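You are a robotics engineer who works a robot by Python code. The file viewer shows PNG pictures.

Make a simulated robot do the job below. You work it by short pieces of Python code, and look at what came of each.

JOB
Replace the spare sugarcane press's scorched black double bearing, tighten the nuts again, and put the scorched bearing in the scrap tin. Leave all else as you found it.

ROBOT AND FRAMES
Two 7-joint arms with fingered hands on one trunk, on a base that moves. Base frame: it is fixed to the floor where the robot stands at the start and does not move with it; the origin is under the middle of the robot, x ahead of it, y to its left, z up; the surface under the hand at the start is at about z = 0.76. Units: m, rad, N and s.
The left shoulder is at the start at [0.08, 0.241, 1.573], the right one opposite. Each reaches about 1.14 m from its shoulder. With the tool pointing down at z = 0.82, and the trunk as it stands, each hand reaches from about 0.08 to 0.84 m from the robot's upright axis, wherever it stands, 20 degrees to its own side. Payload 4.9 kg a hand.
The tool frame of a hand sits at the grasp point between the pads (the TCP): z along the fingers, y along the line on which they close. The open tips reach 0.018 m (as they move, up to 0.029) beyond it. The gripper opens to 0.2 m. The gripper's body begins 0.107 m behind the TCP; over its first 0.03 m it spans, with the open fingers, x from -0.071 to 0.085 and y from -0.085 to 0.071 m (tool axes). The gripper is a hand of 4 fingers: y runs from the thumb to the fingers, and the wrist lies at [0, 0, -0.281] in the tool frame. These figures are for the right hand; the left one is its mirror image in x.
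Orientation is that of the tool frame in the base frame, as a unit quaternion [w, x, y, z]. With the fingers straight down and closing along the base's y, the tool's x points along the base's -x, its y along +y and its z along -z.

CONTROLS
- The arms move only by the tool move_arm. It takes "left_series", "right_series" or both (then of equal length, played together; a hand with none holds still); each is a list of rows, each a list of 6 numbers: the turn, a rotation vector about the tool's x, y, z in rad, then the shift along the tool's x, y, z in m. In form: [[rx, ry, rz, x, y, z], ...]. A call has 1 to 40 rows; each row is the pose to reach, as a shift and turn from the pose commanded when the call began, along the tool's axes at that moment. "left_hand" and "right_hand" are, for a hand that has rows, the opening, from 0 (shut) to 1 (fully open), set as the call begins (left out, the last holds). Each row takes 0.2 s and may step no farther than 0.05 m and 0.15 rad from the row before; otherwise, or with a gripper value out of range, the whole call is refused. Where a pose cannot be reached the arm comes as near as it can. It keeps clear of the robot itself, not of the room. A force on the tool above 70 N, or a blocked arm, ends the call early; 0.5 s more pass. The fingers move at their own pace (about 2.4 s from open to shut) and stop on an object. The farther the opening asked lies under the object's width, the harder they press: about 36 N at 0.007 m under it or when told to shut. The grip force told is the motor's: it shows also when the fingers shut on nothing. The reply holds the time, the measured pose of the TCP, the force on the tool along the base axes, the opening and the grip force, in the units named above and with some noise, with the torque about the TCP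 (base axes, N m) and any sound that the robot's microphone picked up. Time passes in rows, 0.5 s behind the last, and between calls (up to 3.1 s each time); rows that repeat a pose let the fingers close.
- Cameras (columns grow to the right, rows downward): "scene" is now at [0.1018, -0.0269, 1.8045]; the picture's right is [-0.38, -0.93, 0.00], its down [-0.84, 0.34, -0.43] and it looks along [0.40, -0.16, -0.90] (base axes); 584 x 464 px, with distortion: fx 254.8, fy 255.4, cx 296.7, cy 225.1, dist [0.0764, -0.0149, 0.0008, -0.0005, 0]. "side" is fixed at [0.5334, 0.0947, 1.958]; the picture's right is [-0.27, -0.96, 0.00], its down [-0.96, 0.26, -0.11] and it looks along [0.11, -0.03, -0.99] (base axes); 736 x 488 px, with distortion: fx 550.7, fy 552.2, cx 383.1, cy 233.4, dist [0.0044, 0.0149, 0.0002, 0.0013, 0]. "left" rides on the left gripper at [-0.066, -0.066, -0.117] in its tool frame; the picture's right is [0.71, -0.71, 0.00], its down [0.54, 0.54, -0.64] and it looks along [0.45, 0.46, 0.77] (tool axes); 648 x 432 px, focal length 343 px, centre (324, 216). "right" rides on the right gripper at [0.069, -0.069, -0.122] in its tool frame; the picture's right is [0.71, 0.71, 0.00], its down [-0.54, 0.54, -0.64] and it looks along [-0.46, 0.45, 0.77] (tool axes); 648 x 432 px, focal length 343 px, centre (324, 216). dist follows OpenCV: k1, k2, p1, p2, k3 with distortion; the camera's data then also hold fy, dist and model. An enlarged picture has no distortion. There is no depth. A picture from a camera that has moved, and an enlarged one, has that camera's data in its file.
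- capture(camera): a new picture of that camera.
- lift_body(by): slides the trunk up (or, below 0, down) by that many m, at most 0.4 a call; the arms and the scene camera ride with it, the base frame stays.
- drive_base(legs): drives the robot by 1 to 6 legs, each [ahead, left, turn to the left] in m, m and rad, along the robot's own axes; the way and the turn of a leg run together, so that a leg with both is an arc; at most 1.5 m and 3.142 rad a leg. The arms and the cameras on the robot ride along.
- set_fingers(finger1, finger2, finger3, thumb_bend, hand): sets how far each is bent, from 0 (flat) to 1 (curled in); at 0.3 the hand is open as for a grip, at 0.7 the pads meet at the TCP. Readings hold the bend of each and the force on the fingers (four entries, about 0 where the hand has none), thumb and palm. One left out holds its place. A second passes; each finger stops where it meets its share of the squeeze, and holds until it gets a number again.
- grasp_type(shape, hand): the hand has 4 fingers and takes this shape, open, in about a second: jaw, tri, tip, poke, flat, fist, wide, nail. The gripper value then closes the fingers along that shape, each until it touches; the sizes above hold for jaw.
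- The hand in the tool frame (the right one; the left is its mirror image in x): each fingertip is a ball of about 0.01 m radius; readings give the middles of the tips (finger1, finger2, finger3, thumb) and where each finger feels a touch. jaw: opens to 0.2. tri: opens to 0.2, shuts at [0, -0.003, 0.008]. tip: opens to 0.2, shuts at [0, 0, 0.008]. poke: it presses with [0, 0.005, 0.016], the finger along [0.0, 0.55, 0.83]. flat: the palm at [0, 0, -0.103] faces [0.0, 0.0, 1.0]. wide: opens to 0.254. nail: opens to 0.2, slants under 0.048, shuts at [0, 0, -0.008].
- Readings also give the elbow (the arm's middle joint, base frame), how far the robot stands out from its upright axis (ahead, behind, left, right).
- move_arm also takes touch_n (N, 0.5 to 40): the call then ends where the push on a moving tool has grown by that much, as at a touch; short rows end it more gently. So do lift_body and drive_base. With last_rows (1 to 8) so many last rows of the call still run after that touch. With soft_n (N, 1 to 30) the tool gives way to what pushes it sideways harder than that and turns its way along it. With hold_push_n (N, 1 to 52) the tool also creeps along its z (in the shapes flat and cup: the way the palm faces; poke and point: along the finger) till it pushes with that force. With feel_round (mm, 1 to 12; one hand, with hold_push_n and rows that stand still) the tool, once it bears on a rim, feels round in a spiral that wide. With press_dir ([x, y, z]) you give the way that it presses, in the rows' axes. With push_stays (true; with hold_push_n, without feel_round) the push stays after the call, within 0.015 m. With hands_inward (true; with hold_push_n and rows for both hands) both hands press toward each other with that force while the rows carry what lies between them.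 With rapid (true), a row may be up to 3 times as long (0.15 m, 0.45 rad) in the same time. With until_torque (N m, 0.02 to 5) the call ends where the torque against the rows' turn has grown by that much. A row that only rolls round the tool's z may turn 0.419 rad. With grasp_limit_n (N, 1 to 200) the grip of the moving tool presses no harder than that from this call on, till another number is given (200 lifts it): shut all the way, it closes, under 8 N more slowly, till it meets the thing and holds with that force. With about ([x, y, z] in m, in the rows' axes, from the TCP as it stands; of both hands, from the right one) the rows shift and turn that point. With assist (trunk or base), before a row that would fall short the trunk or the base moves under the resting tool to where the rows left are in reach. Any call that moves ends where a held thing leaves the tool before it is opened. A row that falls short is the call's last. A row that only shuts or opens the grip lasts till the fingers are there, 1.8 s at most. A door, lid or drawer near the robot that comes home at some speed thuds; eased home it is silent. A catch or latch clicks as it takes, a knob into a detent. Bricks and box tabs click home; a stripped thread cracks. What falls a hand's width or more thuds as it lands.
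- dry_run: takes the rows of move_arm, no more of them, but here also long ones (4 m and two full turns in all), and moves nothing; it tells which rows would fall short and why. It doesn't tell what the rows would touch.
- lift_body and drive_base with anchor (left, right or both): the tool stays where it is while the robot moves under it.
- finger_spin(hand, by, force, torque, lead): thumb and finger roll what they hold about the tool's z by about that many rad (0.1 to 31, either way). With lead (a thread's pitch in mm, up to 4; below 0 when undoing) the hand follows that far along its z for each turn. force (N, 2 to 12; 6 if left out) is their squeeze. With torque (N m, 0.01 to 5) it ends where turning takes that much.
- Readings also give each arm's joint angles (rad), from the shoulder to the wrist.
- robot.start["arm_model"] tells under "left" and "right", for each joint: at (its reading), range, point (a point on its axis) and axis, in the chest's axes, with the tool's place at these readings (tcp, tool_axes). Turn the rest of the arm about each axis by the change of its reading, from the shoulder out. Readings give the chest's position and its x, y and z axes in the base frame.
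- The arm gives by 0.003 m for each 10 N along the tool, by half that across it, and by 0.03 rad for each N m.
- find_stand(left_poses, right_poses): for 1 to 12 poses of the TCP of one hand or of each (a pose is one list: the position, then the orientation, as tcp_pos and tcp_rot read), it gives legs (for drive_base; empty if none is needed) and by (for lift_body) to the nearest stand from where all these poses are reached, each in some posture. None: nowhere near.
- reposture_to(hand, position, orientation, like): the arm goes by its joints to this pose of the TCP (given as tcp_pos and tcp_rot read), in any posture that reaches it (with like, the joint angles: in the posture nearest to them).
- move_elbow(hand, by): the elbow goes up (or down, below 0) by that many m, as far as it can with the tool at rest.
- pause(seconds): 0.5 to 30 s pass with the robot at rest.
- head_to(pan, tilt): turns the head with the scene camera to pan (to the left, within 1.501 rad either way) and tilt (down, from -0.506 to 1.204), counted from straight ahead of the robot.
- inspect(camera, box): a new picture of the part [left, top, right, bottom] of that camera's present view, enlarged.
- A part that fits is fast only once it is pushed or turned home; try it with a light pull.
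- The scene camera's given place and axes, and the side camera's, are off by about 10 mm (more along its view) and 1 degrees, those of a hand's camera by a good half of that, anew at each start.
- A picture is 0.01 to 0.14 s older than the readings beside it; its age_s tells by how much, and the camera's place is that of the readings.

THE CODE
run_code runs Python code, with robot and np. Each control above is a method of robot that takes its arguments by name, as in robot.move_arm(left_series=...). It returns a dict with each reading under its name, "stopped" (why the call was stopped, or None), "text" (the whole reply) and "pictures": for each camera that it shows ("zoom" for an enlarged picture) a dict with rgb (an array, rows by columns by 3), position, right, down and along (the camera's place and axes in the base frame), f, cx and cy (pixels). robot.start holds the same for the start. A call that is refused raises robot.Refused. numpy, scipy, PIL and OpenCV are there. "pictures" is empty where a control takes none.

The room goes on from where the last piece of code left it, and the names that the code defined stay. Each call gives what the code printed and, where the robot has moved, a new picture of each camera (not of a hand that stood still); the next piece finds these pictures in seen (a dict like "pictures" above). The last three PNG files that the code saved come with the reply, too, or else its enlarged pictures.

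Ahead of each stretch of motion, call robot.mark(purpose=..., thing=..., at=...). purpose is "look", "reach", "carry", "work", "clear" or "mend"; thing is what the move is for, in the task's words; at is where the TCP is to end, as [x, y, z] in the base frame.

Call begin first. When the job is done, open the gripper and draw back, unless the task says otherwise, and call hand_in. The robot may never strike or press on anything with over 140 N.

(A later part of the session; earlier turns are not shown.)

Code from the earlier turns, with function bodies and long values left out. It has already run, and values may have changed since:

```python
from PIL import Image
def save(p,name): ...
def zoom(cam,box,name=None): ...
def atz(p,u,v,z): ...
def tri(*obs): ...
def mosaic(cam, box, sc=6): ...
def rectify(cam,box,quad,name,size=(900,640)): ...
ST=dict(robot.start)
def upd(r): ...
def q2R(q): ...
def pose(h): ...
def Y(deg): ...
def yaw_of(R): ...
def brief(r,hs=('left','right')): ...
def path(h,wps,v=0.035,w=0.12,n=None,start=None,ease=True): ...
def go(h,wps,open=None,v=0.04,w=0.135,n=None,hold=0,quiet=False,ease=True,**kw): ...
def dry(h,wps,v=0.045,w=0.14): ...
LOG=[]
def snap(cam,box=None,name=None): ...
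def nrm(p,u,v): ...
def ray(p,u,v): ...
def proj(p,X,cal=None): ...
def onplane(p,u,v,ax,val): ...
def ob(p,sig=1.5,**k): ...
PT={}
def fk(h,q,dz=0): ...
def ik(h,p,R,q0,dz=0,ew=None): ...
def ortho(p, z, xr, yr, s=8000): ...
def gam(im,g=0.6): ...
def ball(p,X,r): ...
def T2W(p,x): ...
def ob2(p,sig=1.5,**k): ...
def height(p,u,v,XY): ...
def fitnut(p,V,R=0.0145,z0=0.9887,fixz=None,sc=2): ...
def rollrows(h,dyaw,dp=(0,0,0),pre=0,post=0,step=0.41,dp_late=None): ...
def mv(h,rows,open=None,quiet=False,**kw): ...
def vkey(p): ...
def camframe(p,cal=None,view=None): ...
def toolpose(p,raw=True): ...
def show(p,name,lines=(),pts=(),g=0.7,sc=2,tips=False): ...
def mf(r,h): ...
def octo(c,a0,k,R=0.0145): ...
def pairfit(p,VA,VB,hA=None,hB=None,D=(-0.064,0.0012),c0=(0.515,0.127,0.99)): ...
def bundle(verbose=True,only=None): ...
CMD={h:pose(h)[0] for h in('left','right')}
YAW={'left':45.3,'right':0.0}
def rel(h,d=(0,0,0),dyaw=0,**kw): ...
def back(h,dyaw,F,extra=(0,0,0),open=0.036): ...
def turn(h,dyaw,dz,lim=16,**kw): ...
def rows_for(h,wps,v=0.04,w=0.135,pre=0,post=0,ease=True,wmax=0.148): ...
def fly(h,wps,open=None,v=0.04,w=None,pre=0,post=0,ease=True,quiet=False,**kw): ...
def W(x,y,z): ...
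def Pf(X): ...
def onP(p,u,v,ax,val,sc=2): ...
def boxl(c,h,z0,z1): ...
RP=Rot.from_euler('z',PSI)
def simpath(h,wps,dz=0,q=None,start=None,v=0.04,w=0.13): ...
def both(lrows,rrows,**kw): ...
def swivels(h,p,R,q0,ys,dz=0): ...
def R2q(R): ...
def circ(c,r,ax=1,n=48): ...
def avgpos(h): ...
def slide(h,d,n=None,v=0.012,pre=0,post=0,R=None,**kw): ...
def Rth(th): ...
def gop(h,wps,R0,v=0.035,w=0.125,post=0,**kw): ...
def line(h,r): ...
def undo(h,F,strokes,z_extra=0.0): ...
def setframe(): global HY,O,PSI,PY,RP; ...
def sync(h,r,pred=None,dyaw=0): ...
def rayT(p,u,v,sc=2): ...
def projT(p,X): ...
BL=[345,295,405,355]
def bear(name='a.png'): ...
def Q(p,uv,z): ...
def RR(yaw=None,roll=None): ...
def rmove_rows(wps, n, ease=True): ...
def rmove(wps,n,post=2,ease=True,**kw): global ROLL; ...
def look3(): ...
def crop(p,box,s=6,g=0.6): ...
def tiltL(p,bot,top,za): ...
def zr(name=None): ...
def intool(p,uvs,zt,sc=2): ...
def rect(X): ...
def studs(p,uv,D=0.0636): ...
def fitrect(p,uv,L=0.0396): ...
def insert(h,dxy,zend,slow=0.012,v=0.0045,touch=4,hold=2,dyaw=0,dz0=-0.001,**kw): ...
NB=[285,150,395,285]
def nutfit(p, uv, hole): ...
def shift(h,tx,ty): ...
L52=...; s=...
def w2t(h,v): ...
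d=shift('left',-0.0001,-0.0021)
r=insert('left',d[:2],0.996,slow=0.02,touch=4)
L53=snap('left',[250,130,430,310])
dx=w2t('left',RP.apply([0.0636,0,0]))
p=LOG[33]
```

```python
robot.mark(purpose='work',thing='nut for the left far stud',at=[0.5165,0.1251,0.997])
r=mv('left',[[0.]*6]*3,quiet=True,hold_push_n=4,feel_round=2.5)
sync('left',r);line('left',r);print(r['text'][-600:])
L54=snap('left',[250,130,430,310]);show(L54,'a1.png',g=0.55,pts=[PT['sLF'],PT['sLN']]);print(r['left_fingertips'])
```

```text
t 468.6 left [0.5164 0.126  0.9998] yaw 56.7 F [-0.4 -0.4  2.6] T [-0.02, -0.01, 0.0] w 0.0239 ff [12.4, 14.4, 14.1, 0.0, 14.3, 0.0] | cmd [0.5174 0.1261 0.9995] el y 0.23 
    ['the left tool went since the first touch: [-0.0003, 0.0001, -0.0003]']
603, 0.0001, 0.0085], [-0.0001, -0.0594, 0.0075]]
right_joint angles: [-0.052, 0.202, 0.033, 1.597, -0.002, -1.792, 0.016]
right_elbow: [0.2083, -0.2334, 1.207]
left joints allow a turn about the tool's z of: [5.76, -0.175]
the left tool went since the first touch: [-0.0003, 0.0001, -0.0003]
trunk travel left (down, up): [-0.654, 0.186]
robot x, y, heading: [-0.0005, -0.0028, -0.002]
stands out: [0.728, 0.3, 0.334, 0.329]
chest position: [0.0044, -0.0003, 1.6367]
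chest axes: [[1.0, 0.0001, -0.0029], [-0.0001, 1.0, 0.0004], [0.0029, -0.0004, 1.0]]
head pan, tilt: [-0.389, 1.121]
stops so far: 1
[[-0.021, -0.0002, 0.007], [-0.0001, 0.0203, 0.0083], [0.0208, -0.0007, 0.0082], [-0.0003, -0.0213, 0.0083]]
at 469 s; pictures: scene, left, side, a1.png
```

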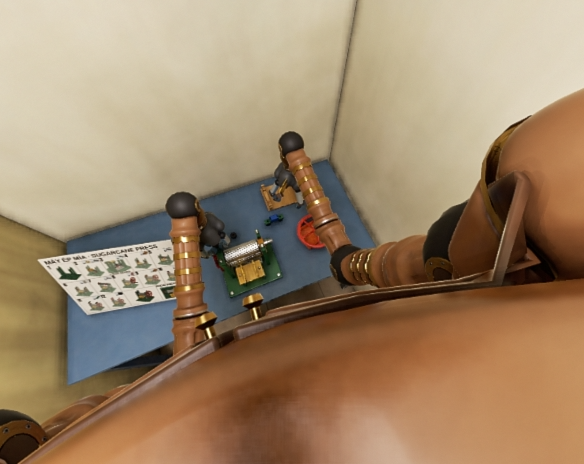

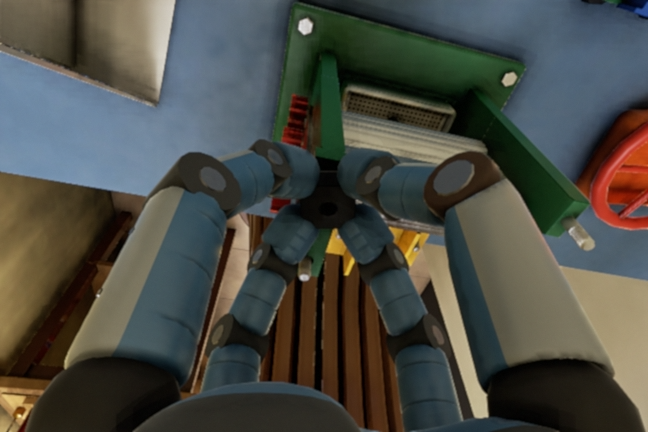

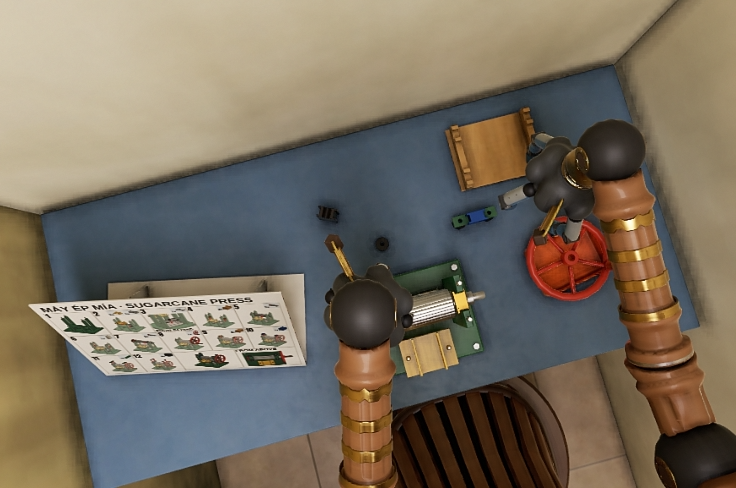

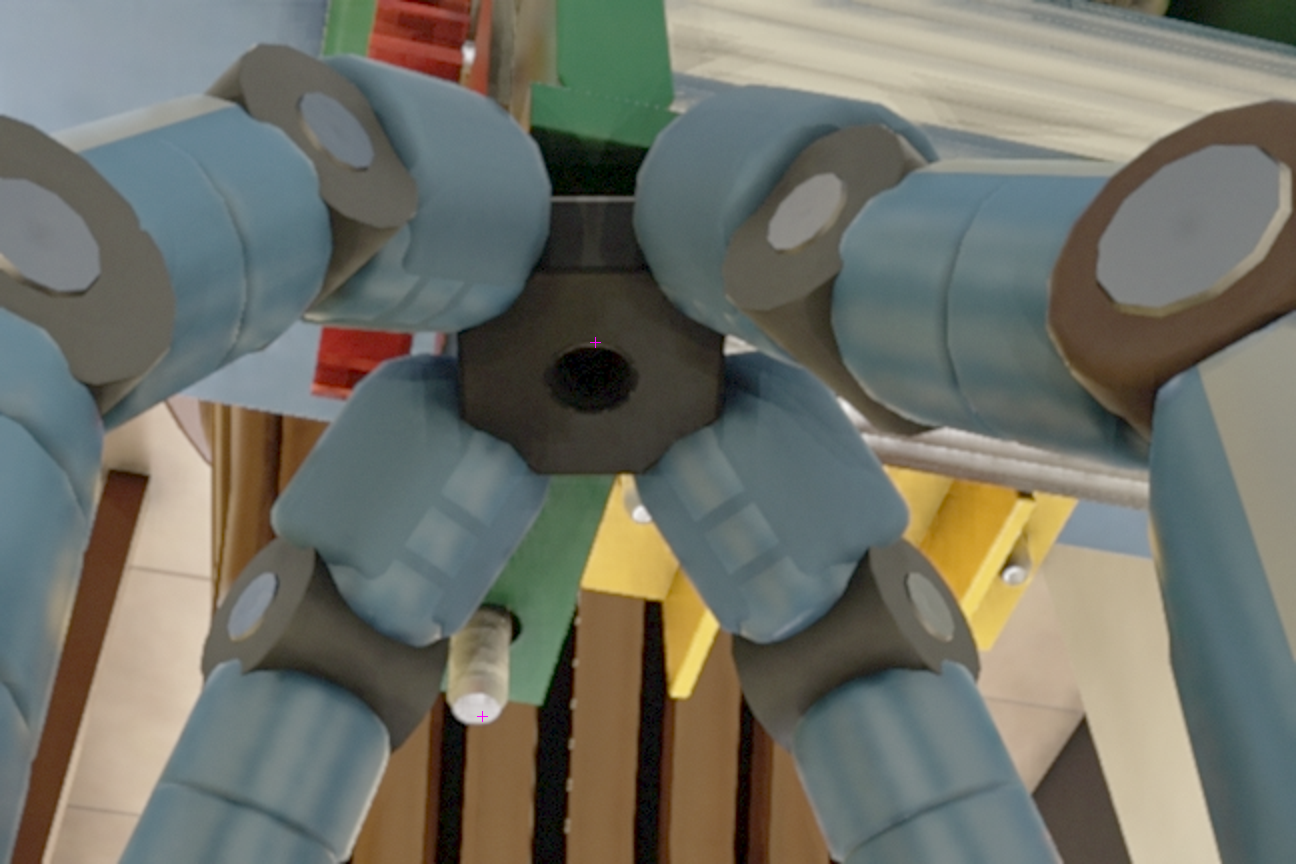

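```python
def screw(h,dyaw,lim=14,push=3,tq=0.3,step=0.41,pre=0,post=1,dz=0):
    kw=dict(hold_push_n=push) if push else {}
    if tq: kw['until_torque']=tq
    y0=YAW[h];j0=ST[h+'_joint angles'][6]
    r=mv(h,rollrows(h,dyaw,(0,0,dz),pre=pre,post=post,step=step),open=0.0,grasp_limit_n=lim,quiet=True,**kw)
    d=np.degrees(r[h+'_joint angles'][6]-j0);sync(h,r,None,d);line(h,r);print('   turned %.1f'%(YAW[h]-y0));return r
r=screw('left',-315)
L55=snap('left',[250,130,430,310]);show(L55,'a1.png',g=0.55);print(r['left_fingertips'])
```

```text
t 473.8 left [0.5154 0.1249 0.9994] yaw -258.4 F [-0.4 -0.6  1.5] T [0.01, 0.01, 0.01] w 0.0233 ff [12.5, 14.3, 13.2, 0.1, 14.3, 0.0] | cmd [0.5167 0.1256 0.9991] el y 0.23 
   turned -315.1
[[-0.021, -0.0002, 0.007], [0.0, 0.0212, 0.0081], [0.0208, 0.0, 0.0078], [0.0003, -0.0202, 0.0074]]
at 474 s; pictures: scene, left, side, a1.png
```

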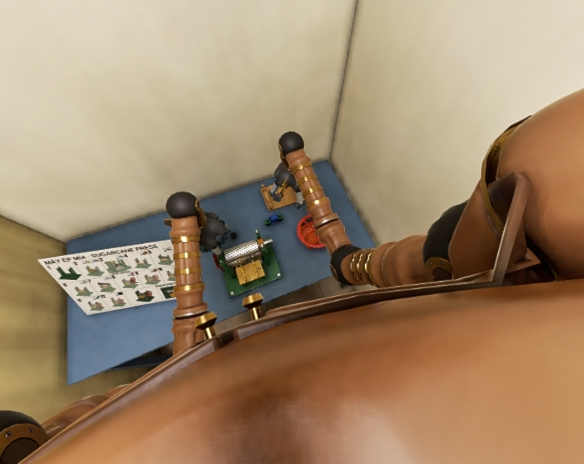

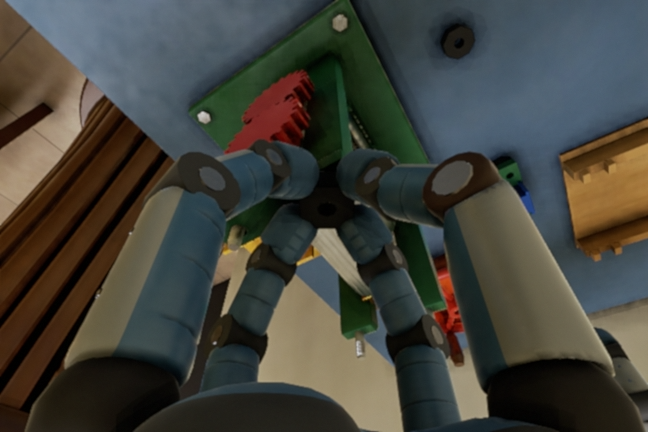

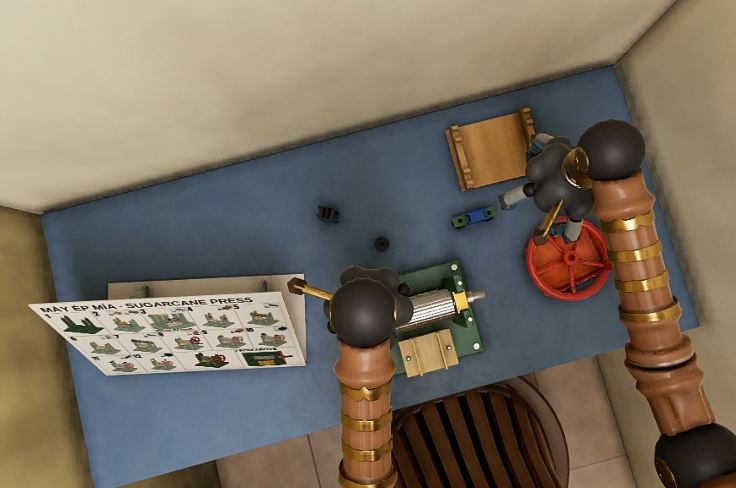

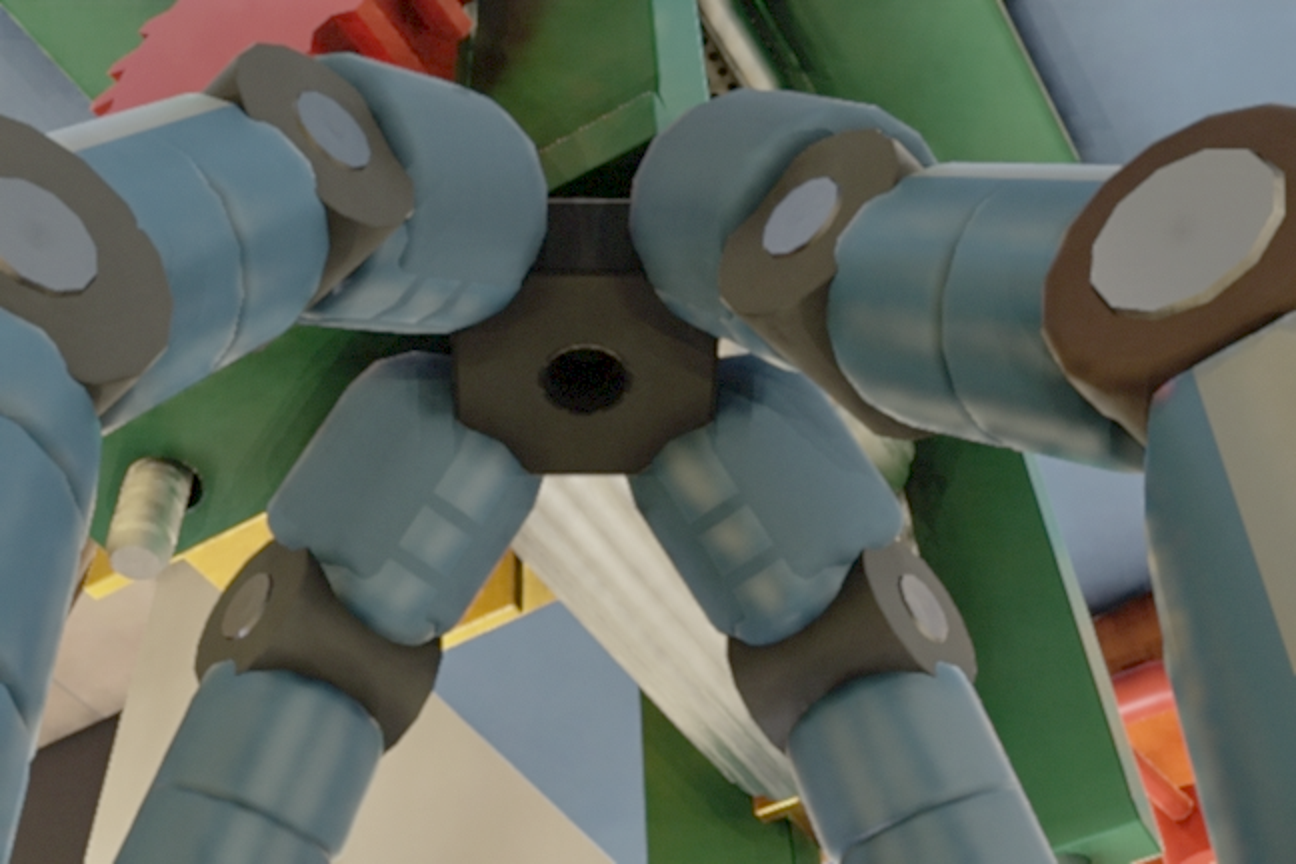

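```python
def stroke(h,r,dyaw=315,lim=14,tq=0.3,zx=0.0003):
    F=mf(r,h);r=back(h,dyaw,F,extra=(0,0,zx));assert r['stopped'] is None,r['stopped']
    return screw(h,-dyaw,lim=lim,tq=tq,pre=1)
r=stroke('left',r)
if not r['stopped']: r=stroke('left',r)
L56=snap('left',[250,130,430,310]);show(L56,'a1.png',g=0.55);print(r['left_fingertips'])
```

```text
t 485.3 left [0.5176 0.1267 0.9985] yaw -258.8 F [-0.1  1.   2.5] T [-0.02, 0.03, 0.04] w 0.0224 ff [14.8, 13.6, 15.3, 0.0, 11.6, 0.0] | cmd [0.5181 0.1263 0.9977] el y 0.23 
   turned -315.6
t 496.8 left [0.5169 0.1264 0.996 ] yaw -258.7 F [0.  2.  1.4] T [0.04, 0.09, 0.08] w 0.0231 ff [14.7, 17.9, 12.0, 0.1, 12.7, 0.0] | cmd [0.5168 0.1257 0.9959] el y 0.23 
   turned -315.2
[[-0.0215, -0.0003, 0.0078], [-0.0004, 0.0213, 0.0083], [0.0201, 0.0, 0.0063], [0.0003, -0.0201, 0.007]]
at 497 s; pictures: scene, left, side, a1.png
```

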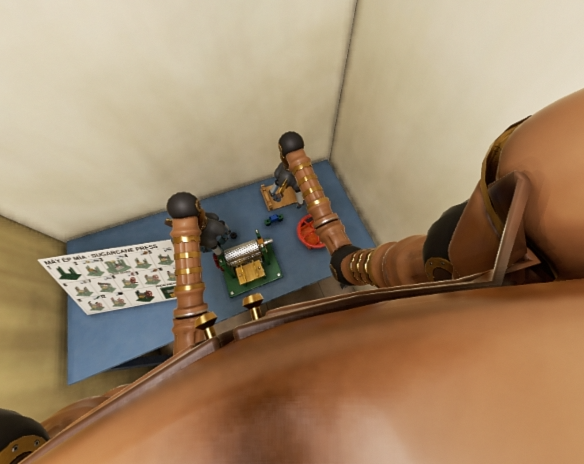

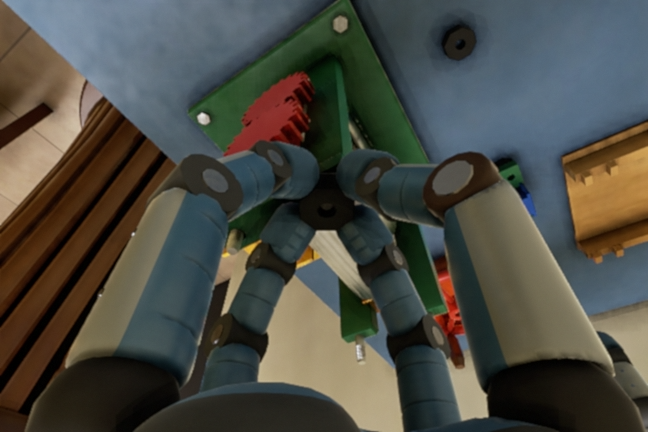

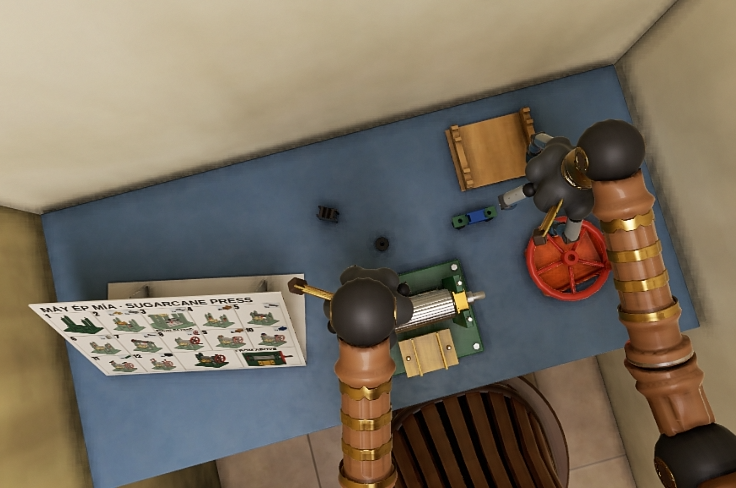

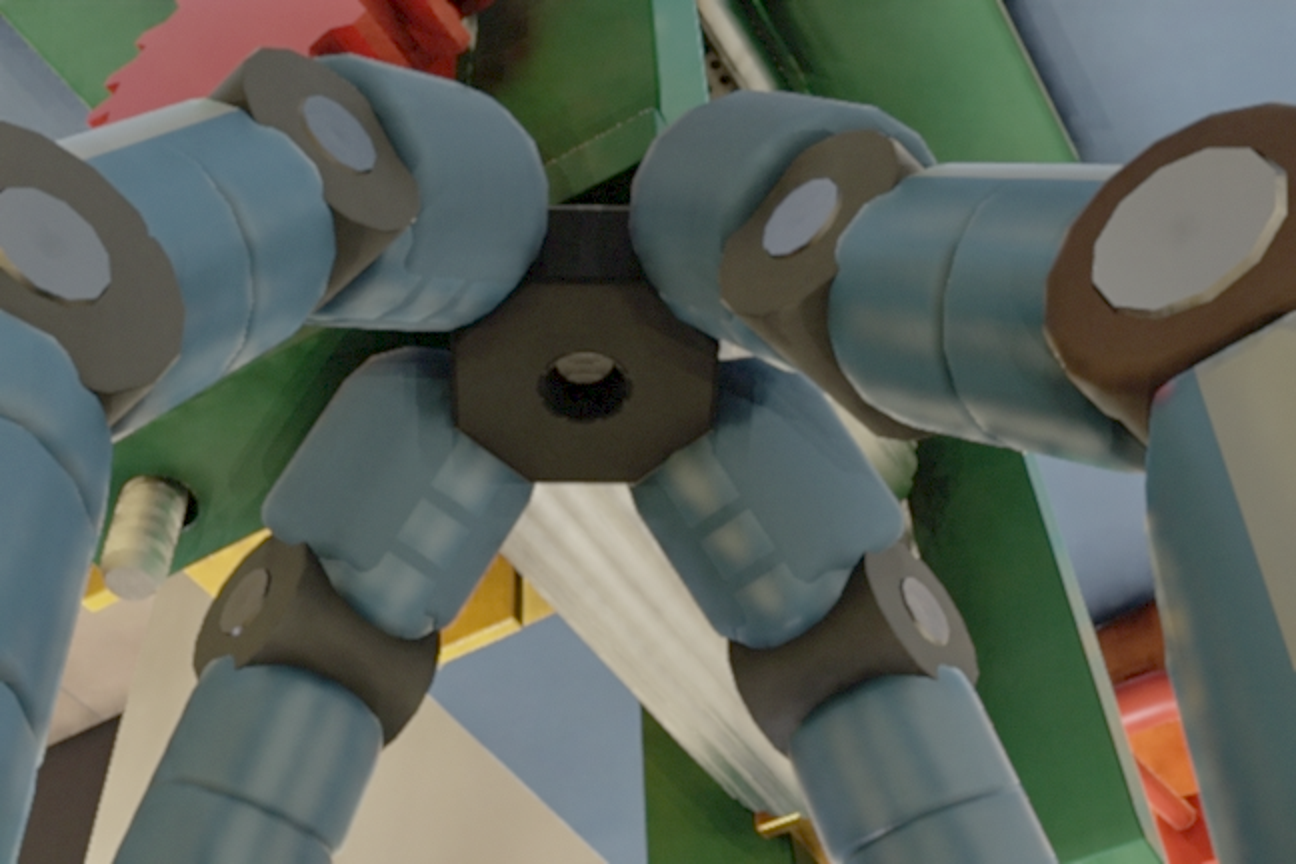

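```python
L57=snap('left',NB)
def pair(ps,name,g=0.5,box=(170,70,400,300),s=3):
    W1=Image.new('RGB',(len(ps)*(box[2]-box[0])*s,(box[3]-box[1])*s))
    for i,p in enumerate(ps): W1.paste(crop(p,box,s,g),(i*(box[2]-box[0])*s,0))
    W1.save(name)
pair([LOG[28],L57],'a1.png');pair([LOG[29],LOG[39]],'a2.png')
for i in (23,24,25,26,28,29,30,32,33,39,40,41,42,43): print(i,round(yaw_of(LOG[i]['tcp'][1]),1),LOG[i]['tcp'][0],LOG[i]['cx'],LOG[i]['cy'])
print(L57['cx'],L57['cy'])
```

```text
23 125.9 [0.5143 0.1255 0.9953] 306.7 247.7
24 126.0 [0.5153 0.127  0.9959] 306.7 247.7
25 36.4 [0.5158 0.1256 0.997 ] 226.8 232.2
26 36.4 [0.5158 0.1256 0.997 ] 287.4 584.9
28 36.4 [0.5158 0.1256 0.997 ] 272.8 147.2
29 61.2 [0.5156 0.1258 0.9977] 272.8 147.2
30 61.2 [0.5157 0.126  0.998 ] 272.8 147.2
32 61.6 [0.5157 0.1278 1.0006] 272.8 147.2
33 60.8 [0.5163 0.1265 1.0012] 272.8 147.2
39 111.8 [0.4523 0.1256 0.9957] 272.8 211.2
40 57.0 [0.4539 0.128  0.9965] 272.8 211.2
41 59.1 [0.4519 0.1262 0.9981] 272.8 211.2
42 58.9 [0.4523 0.1252 1.    ] 272.8 211.2
43 58.7 [0.4529 0.1249 1.0015] 272.8 211.2
272.8 211.2
at 497 s; pictures: a1.png, a2.png
```

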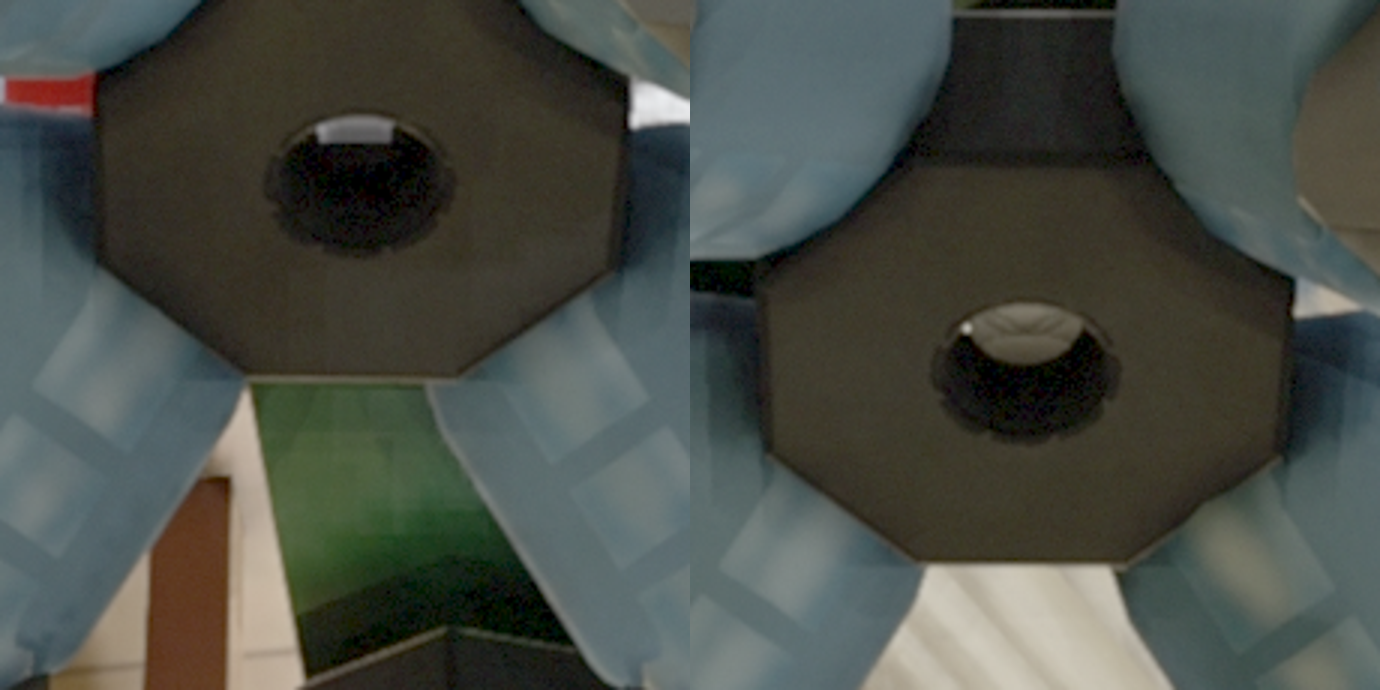

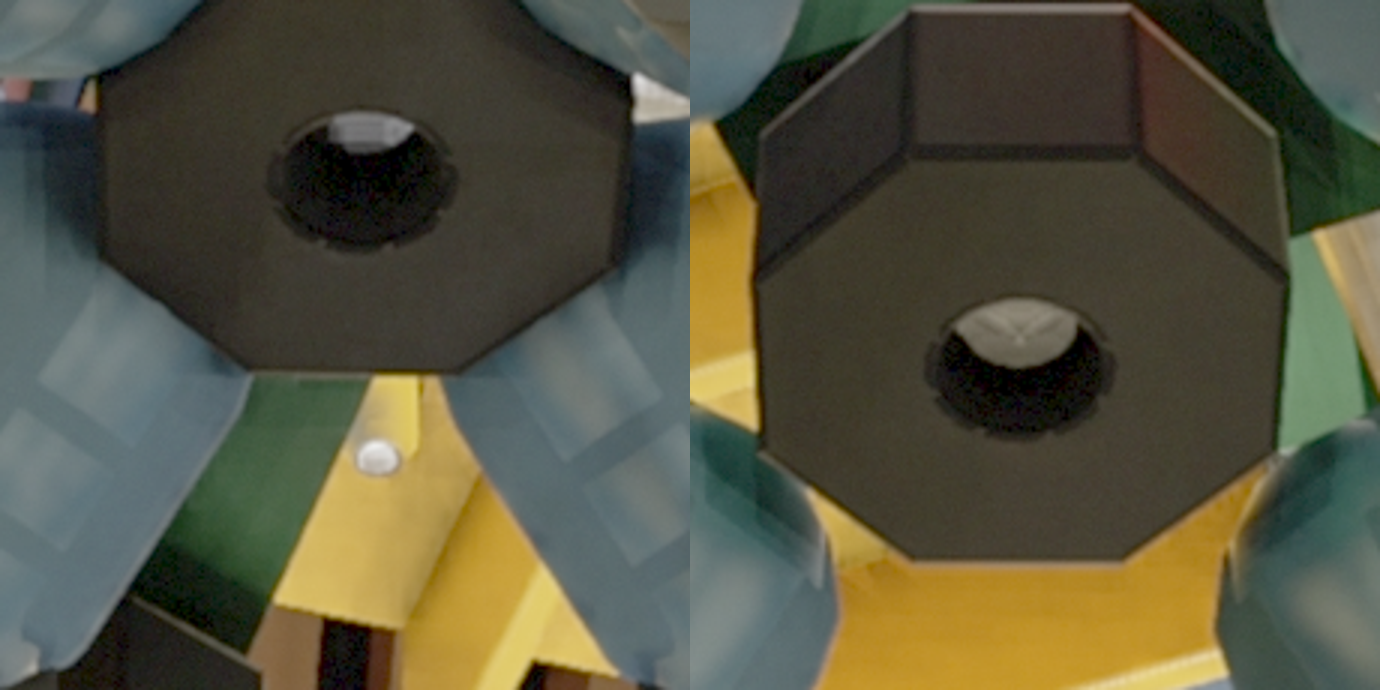

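```python
F=mf(r,'left');r=back('left',315,F,extra=(0,0,0.0012));print(r['t'],CMD['left'],r['stopped'])
r=screw('left',-315,lim=30,push=0,tq=0.3,step=0.25,pre=2,post=1,dz=-0.001)
L58=snap('left',NB);pair([LOG[39],L58],'a1.png');print(r['left_fingertips'])
```

```text
501.5 [0.517  0.1259 0.9975] None
t 506.2 left [0.5152 0.1252 0.9958] yaw -158.9 F [-2.2  1.1  0.9] T [0.05, 0.0, 0.39] w 0.0237 ff [30.5, 28.8, 29.2, 0.0, 30.8, 0.0] | cmd [0.5152 0.1256 0.9957] el y 0.23 STOP stopped in row 19 (left hand): the torque grew by the amount asked; the commanded pose is 
   turned -215.5
[[-0.0175, 0.0026, 0.0071], [0.0041, 0.0211, 0.0068], [0.021, -0.0032, 0.0068], [0.0, -0.0197, 0.007]]
at 506 s; pictures: scene, left, side, a1.png
```

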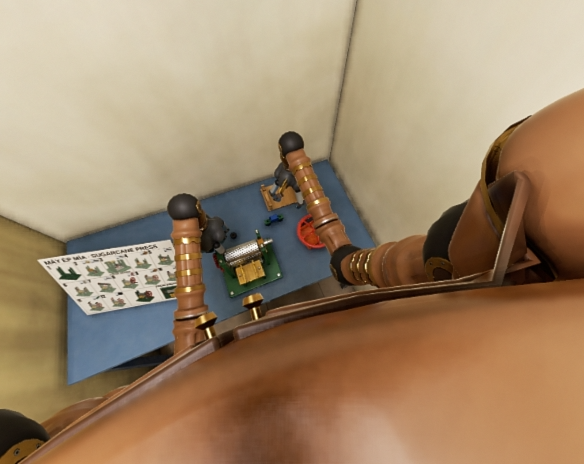

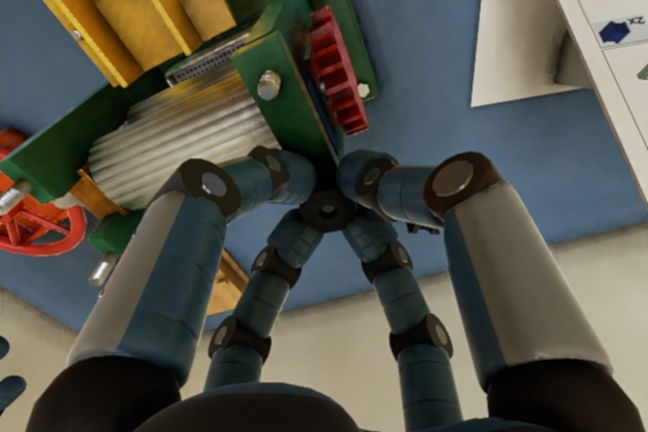

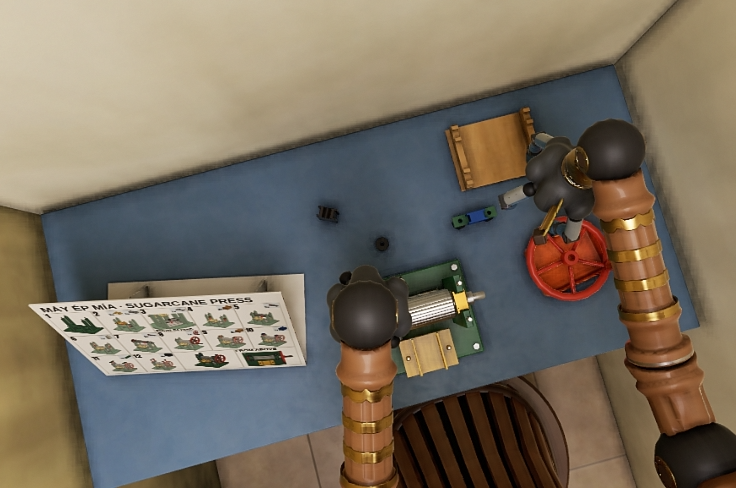

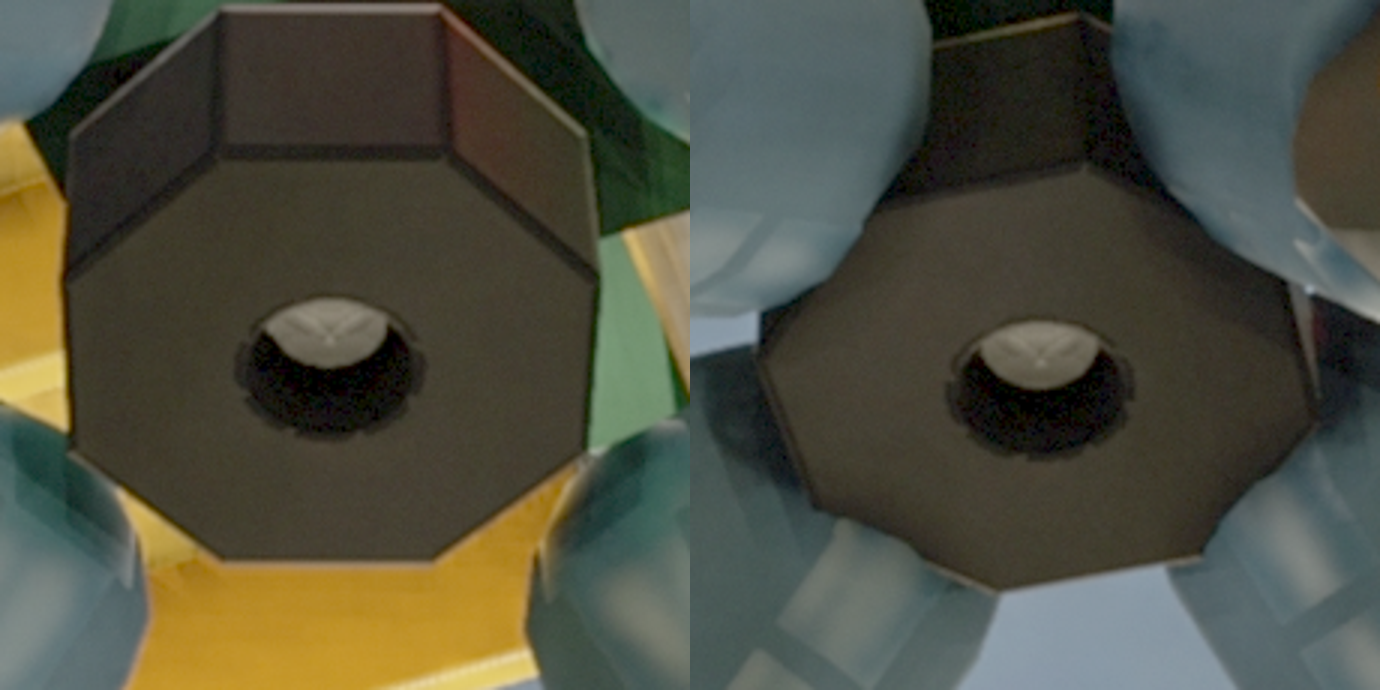

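```python
print(nutfit(L58,[(2*(170+(1085-690)/3),2*(70+168/3)),(2*(170+(1000-690)/3),2*(70+594/3)),(2*(170+(758-690)/3),2*(70+356/3)),(2*(170+(1318-690)/3),2*(70+420/3))],(2*(170+(1040-690)/3),2*(70+391/3))),YAW['left'])
r=screw('left',-14,lim=36,push=0,tq=0.2,step=0.04,pre=1,post=2)
L59=snap('left',NB);pair([L58,L59],'a1.png');print(r['left_fingertips'])
```

```text
(array([1.1, 0.9, 0.5]), np.float64(-14.6)) -158.9096342506992
t 508.1 left [0.5158 0.1262 0.9949] yaw -162.3 F [ 0.  -0.4 -0.5] T [0.03, 0.03, 0.68] w 0.0237 ff [40.5, 35.0, 33.8, 0.0, 35.7, 0.1] | cmd [0.5146 0.1263 0.9952] el y 0.23 STOP stopped in row 5 (left hand): the torque grew by the amount asked; the commanded pose is n
   turned -3.4
[[-0.02, 0.0008, 0.0066], [0.0025, 0.0213, 0.0068], [0.0206, -0.0023, 0.0072], [0.0, -0.0197, 0.007]]
at 508 s; pictures: scene, left, side, a1.png
```

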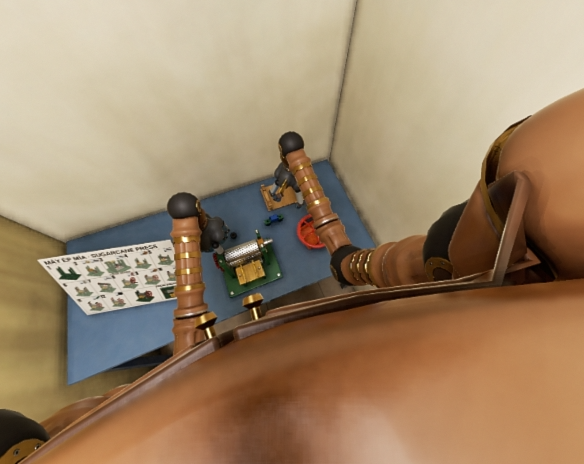

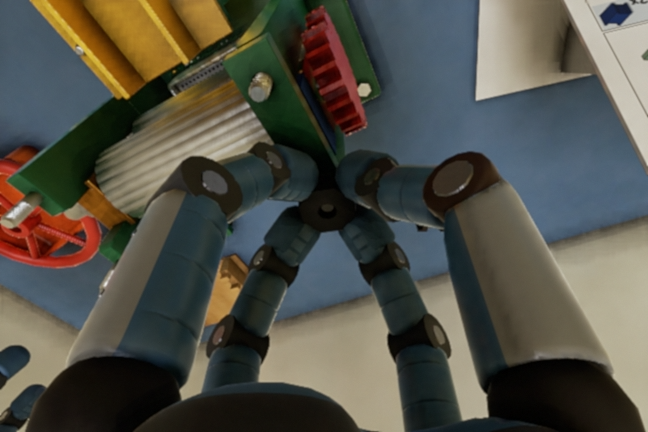

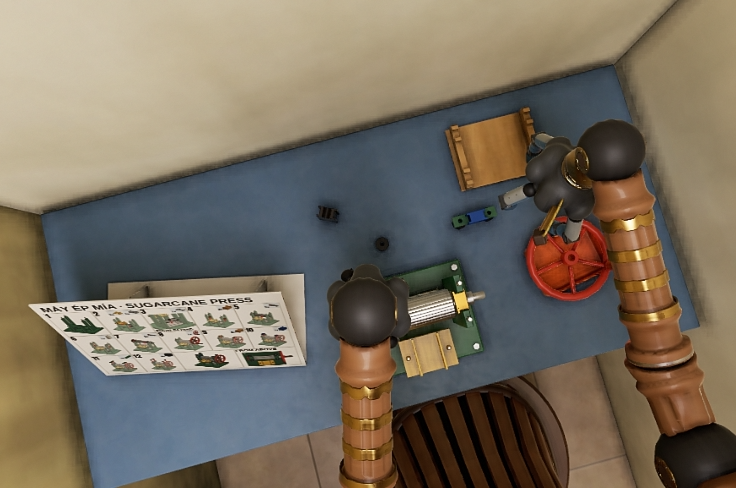

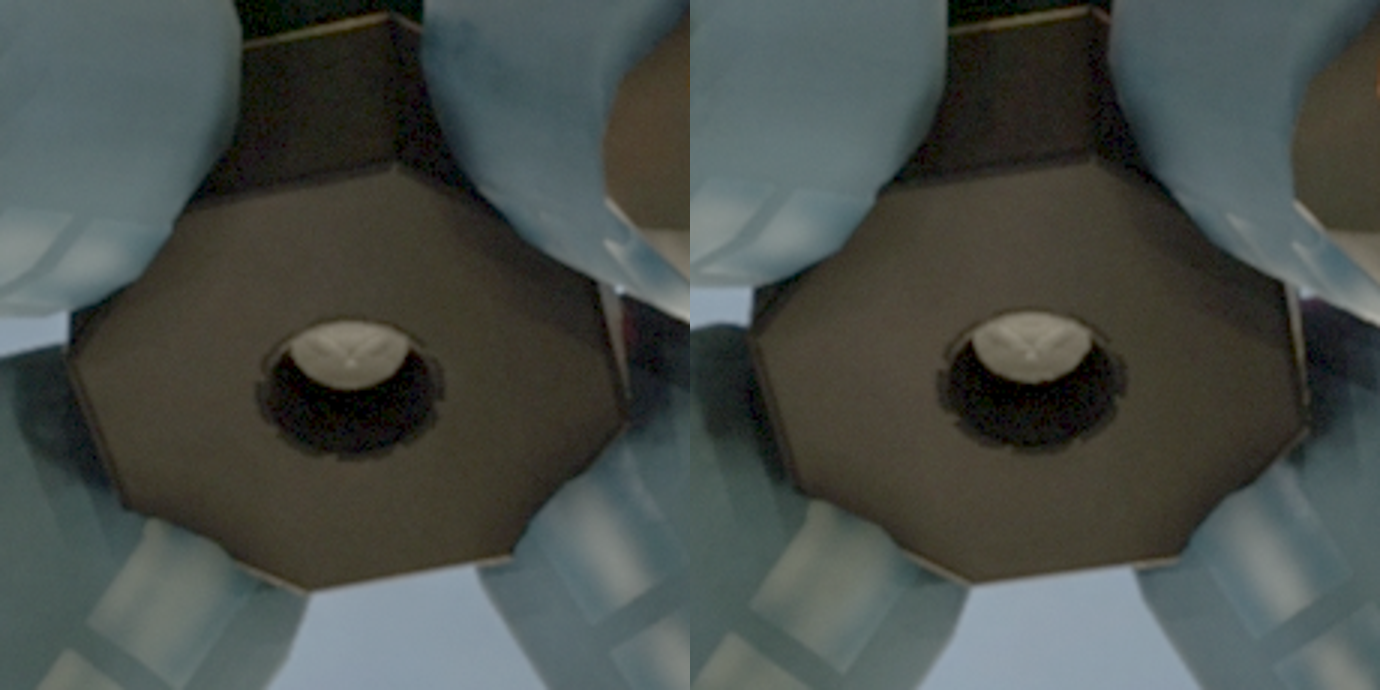

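```python
robot.mark(purpose='reach',thing='nut for the left near stud',at=[0.6367,0.0746,0.781])
c=CMD['left'].copy();y=YAW['left']
r=fly('left',[(c[0],c[1],1.012,y),(c[0]+0.03,c[1]-0.01,1.026,y+15),(0.61,0.088,1.0,-100),(0.635,0.076,0.91,-58),(0.6367,0.0748,0.84,-45),(0.6367,0.0748,0.803,-44.8)],open=0.04,pre=2,v=0.028,w=0.2,rapid=True,post=2)
L60=snap('left',[260,110,400,270]);show(L60,'a1.png',g=0.5)
S16=snap('side',BL);show(S16,'a2.png',g=0.6)
```

```text
t 512.9 left [0.6364 0.0698 0.8042] yaw -45.0 F [ 0.5  0.1 -0.3] T [-0.02, -0.03, 0.0] w 0.0401 ff [0.0, 0.1, 0.0, 0.0, 0.1, 0.0] | cmd [0.6364 0.0698 0.804 ] el y 0.19
at 513 s; pictures: scene, left, side, a1.png, a2.png
```

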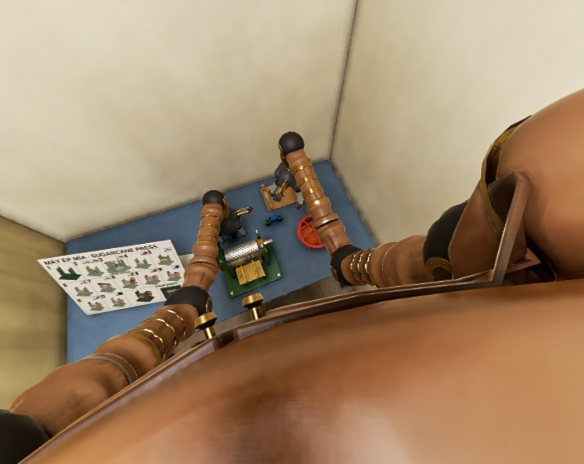

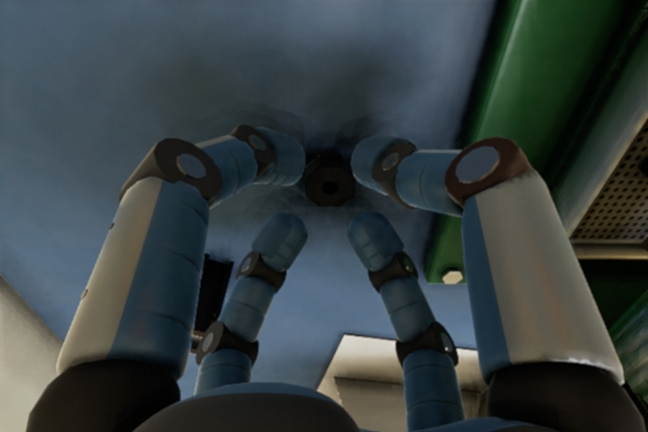

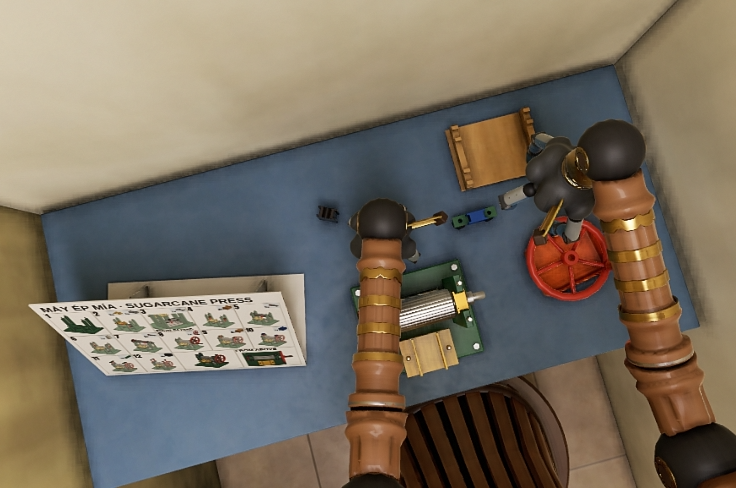

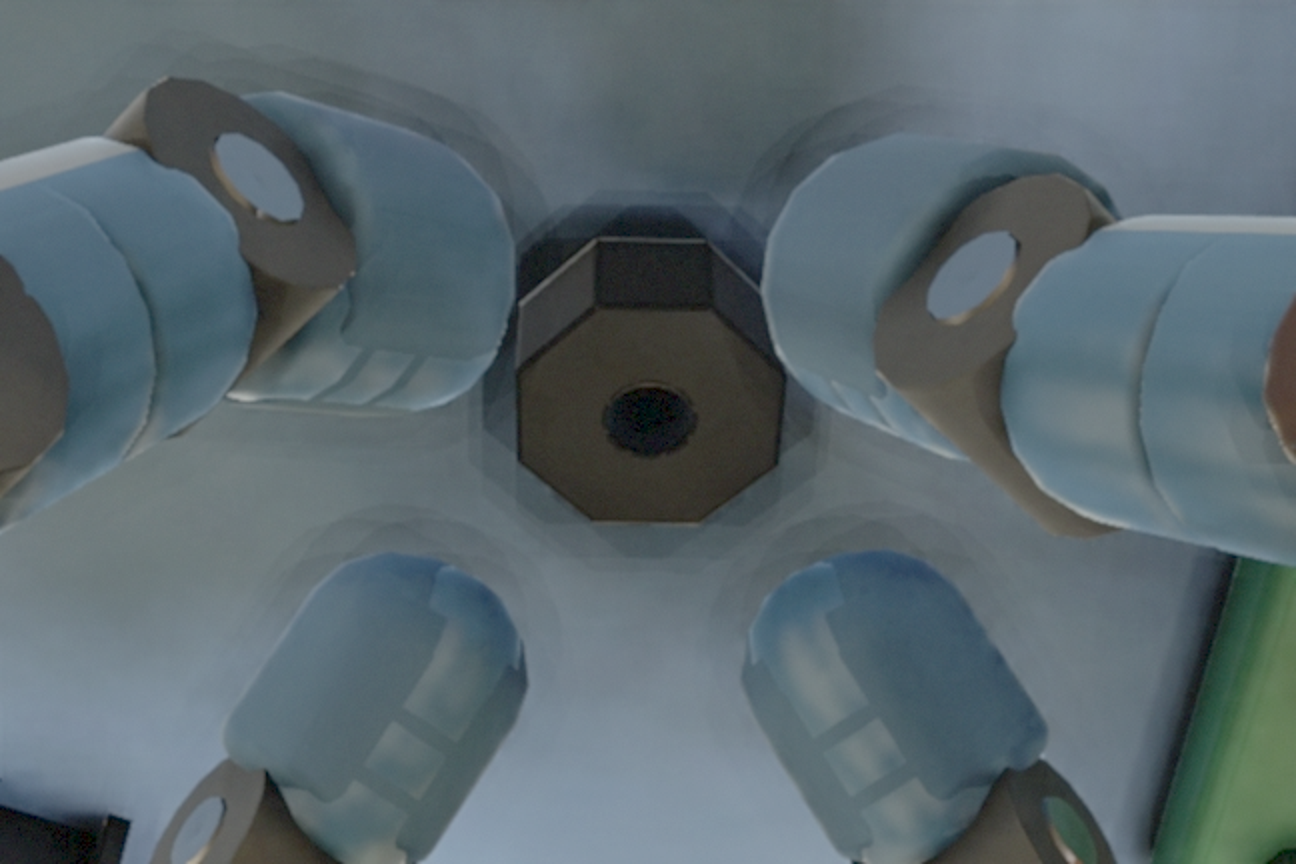

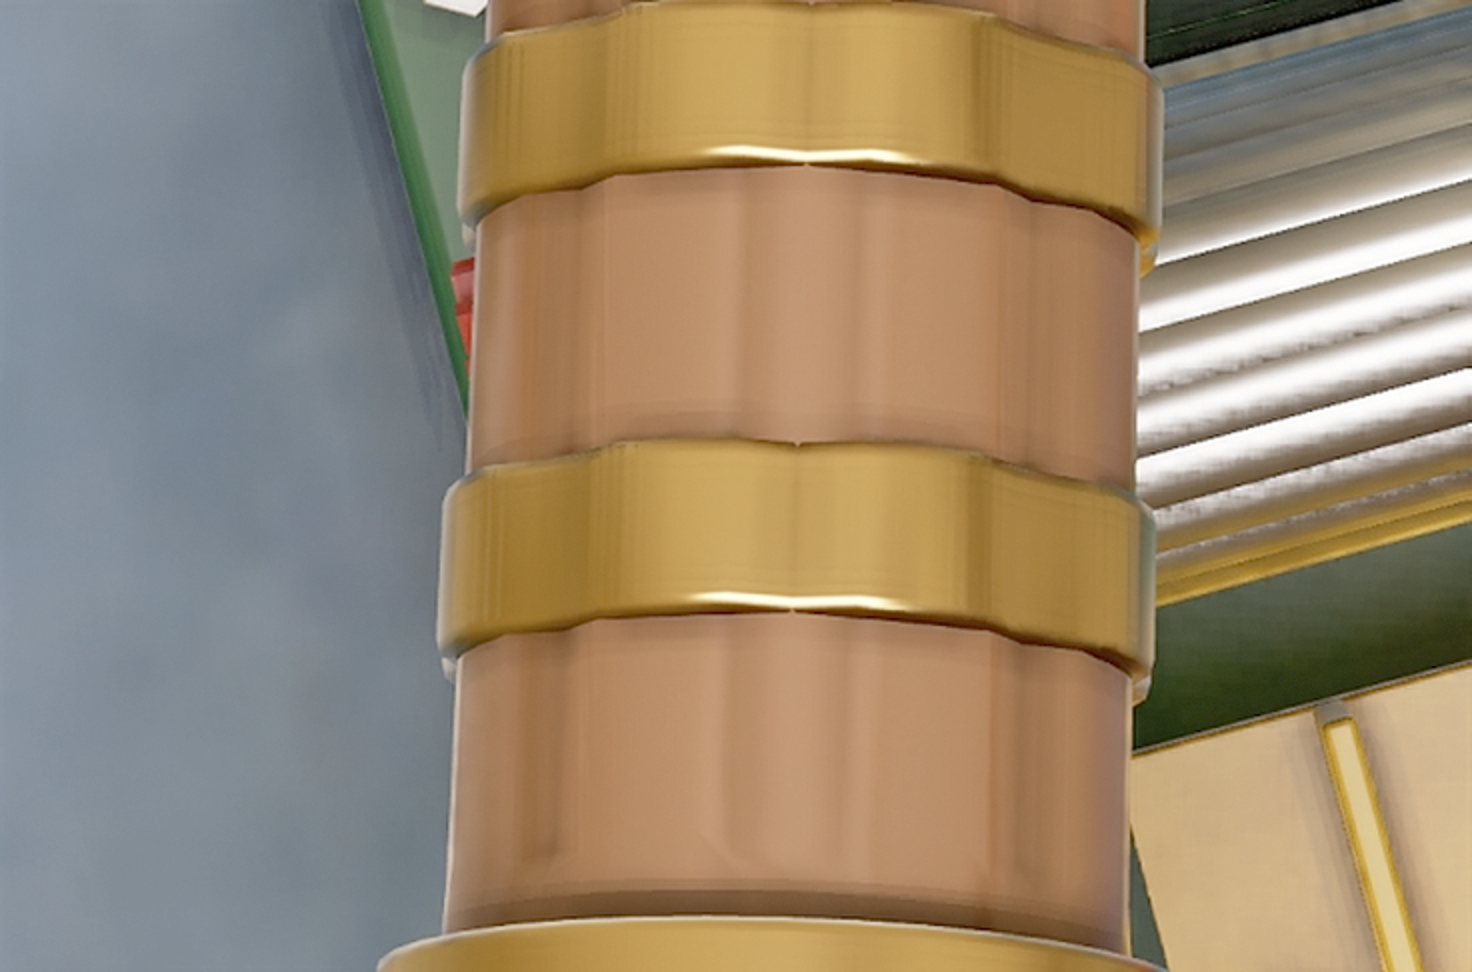

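```python
o=intool(L60,[(650,420)],0.804-0.7785)[0];print(o,nutfit(L60,[(595,306),(714,309),(786,378),(778,464),(700,523),(592,519),(519,459),(517,373)],(650,420)))
c=CMD['left']+shift('left',0.6*o[0],0.6*o[1])
r=fly('left',[(c[0],c[1],0.7812,YAW['left']-1)],v=0.01)
r=mv('left',[[0.]*6],open=0.0,grasp_limit_n=14,quiet=True);line('left',r);print(r['left_fingertips'])
if 0.02<r['left_width']<0.03:
    s=PT['sLN'];robot.mark(purpose='carry',thing='nut for the left near stud',at=[float(s[0]),float(s[1]),1.0])
    c=CMD['left'].copy();tg=s[:2]+[0.001,0]
    r=fly('left',[(c[0],c[1],0.82,-44),(0.63,0.078,0.94,-15),(0.595,0.09,1.012,15),(0.52,0.112,1.03,45),(tg[0]+0.008,tg[1]-0.001,1.026,56),(tg[0],tg[1],1.015,56)],v=0.028,w=0.16,rapid=True,post=3)
    L61=snap('left',[250,100,430,310]);show(L61,'a1.png',g=0.55,pts=[PT['sLF'],PT['sLN']]);print(r['left_joint angles'],r["left joints allow a turn about the tool's z of"])
```

```text
[0.0042 0.002  0.0255] (array([ 3.4,  1.3, 24. ]), np.float64(0.9))
t 514.1 left [0.6372 0.0733 0.7796] yaw -46.2 F [0.1 0.1 0.6] T [0.01, -0.01, 0.02] w 0.0401 ff [0.1, 0.0, 0.0, 0.0, 0.0, 0.1] | cmd [0.6362 0.0725 0.7807] el y 0.19 
t 515.6 left [0.6371 0.0734 0.7792] yaw -46.2 F [-0.  -0.2  0.5] T [-0.01, -0.03, -0.04] w 0.0227 ff [13.4, 13.1, 12.8, 0.1, 13.5, 0.0] | cmd [0.6362 0.0725 0.7807] el y 0.19 
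[[-0.0213, -0.0001, 0.0081], [0.0005, 0.0211, 0.008], [0.0213, -0.0007, 0.0077], [0.0006, -0.0196, 0.008]]
t 519.7 left [0.4536 0.1268 1.0156] yaw 55.9 F [ 0.2  0.1 -0.4] T [-0.03, 0.02, -0.03] w 0.0227 ff [13.4, 13.0, 12.5, 0.0, 13.2, 0.1] | cmd [0.4539 0.1261 1.0153] el y 0.25 
[-0.438, -0.122, 0.131, 2.063, 0.019, -1.936, 2.859] [5.934, -0.175]
at 520 s; pictures: scene, left, side, a1.png
```

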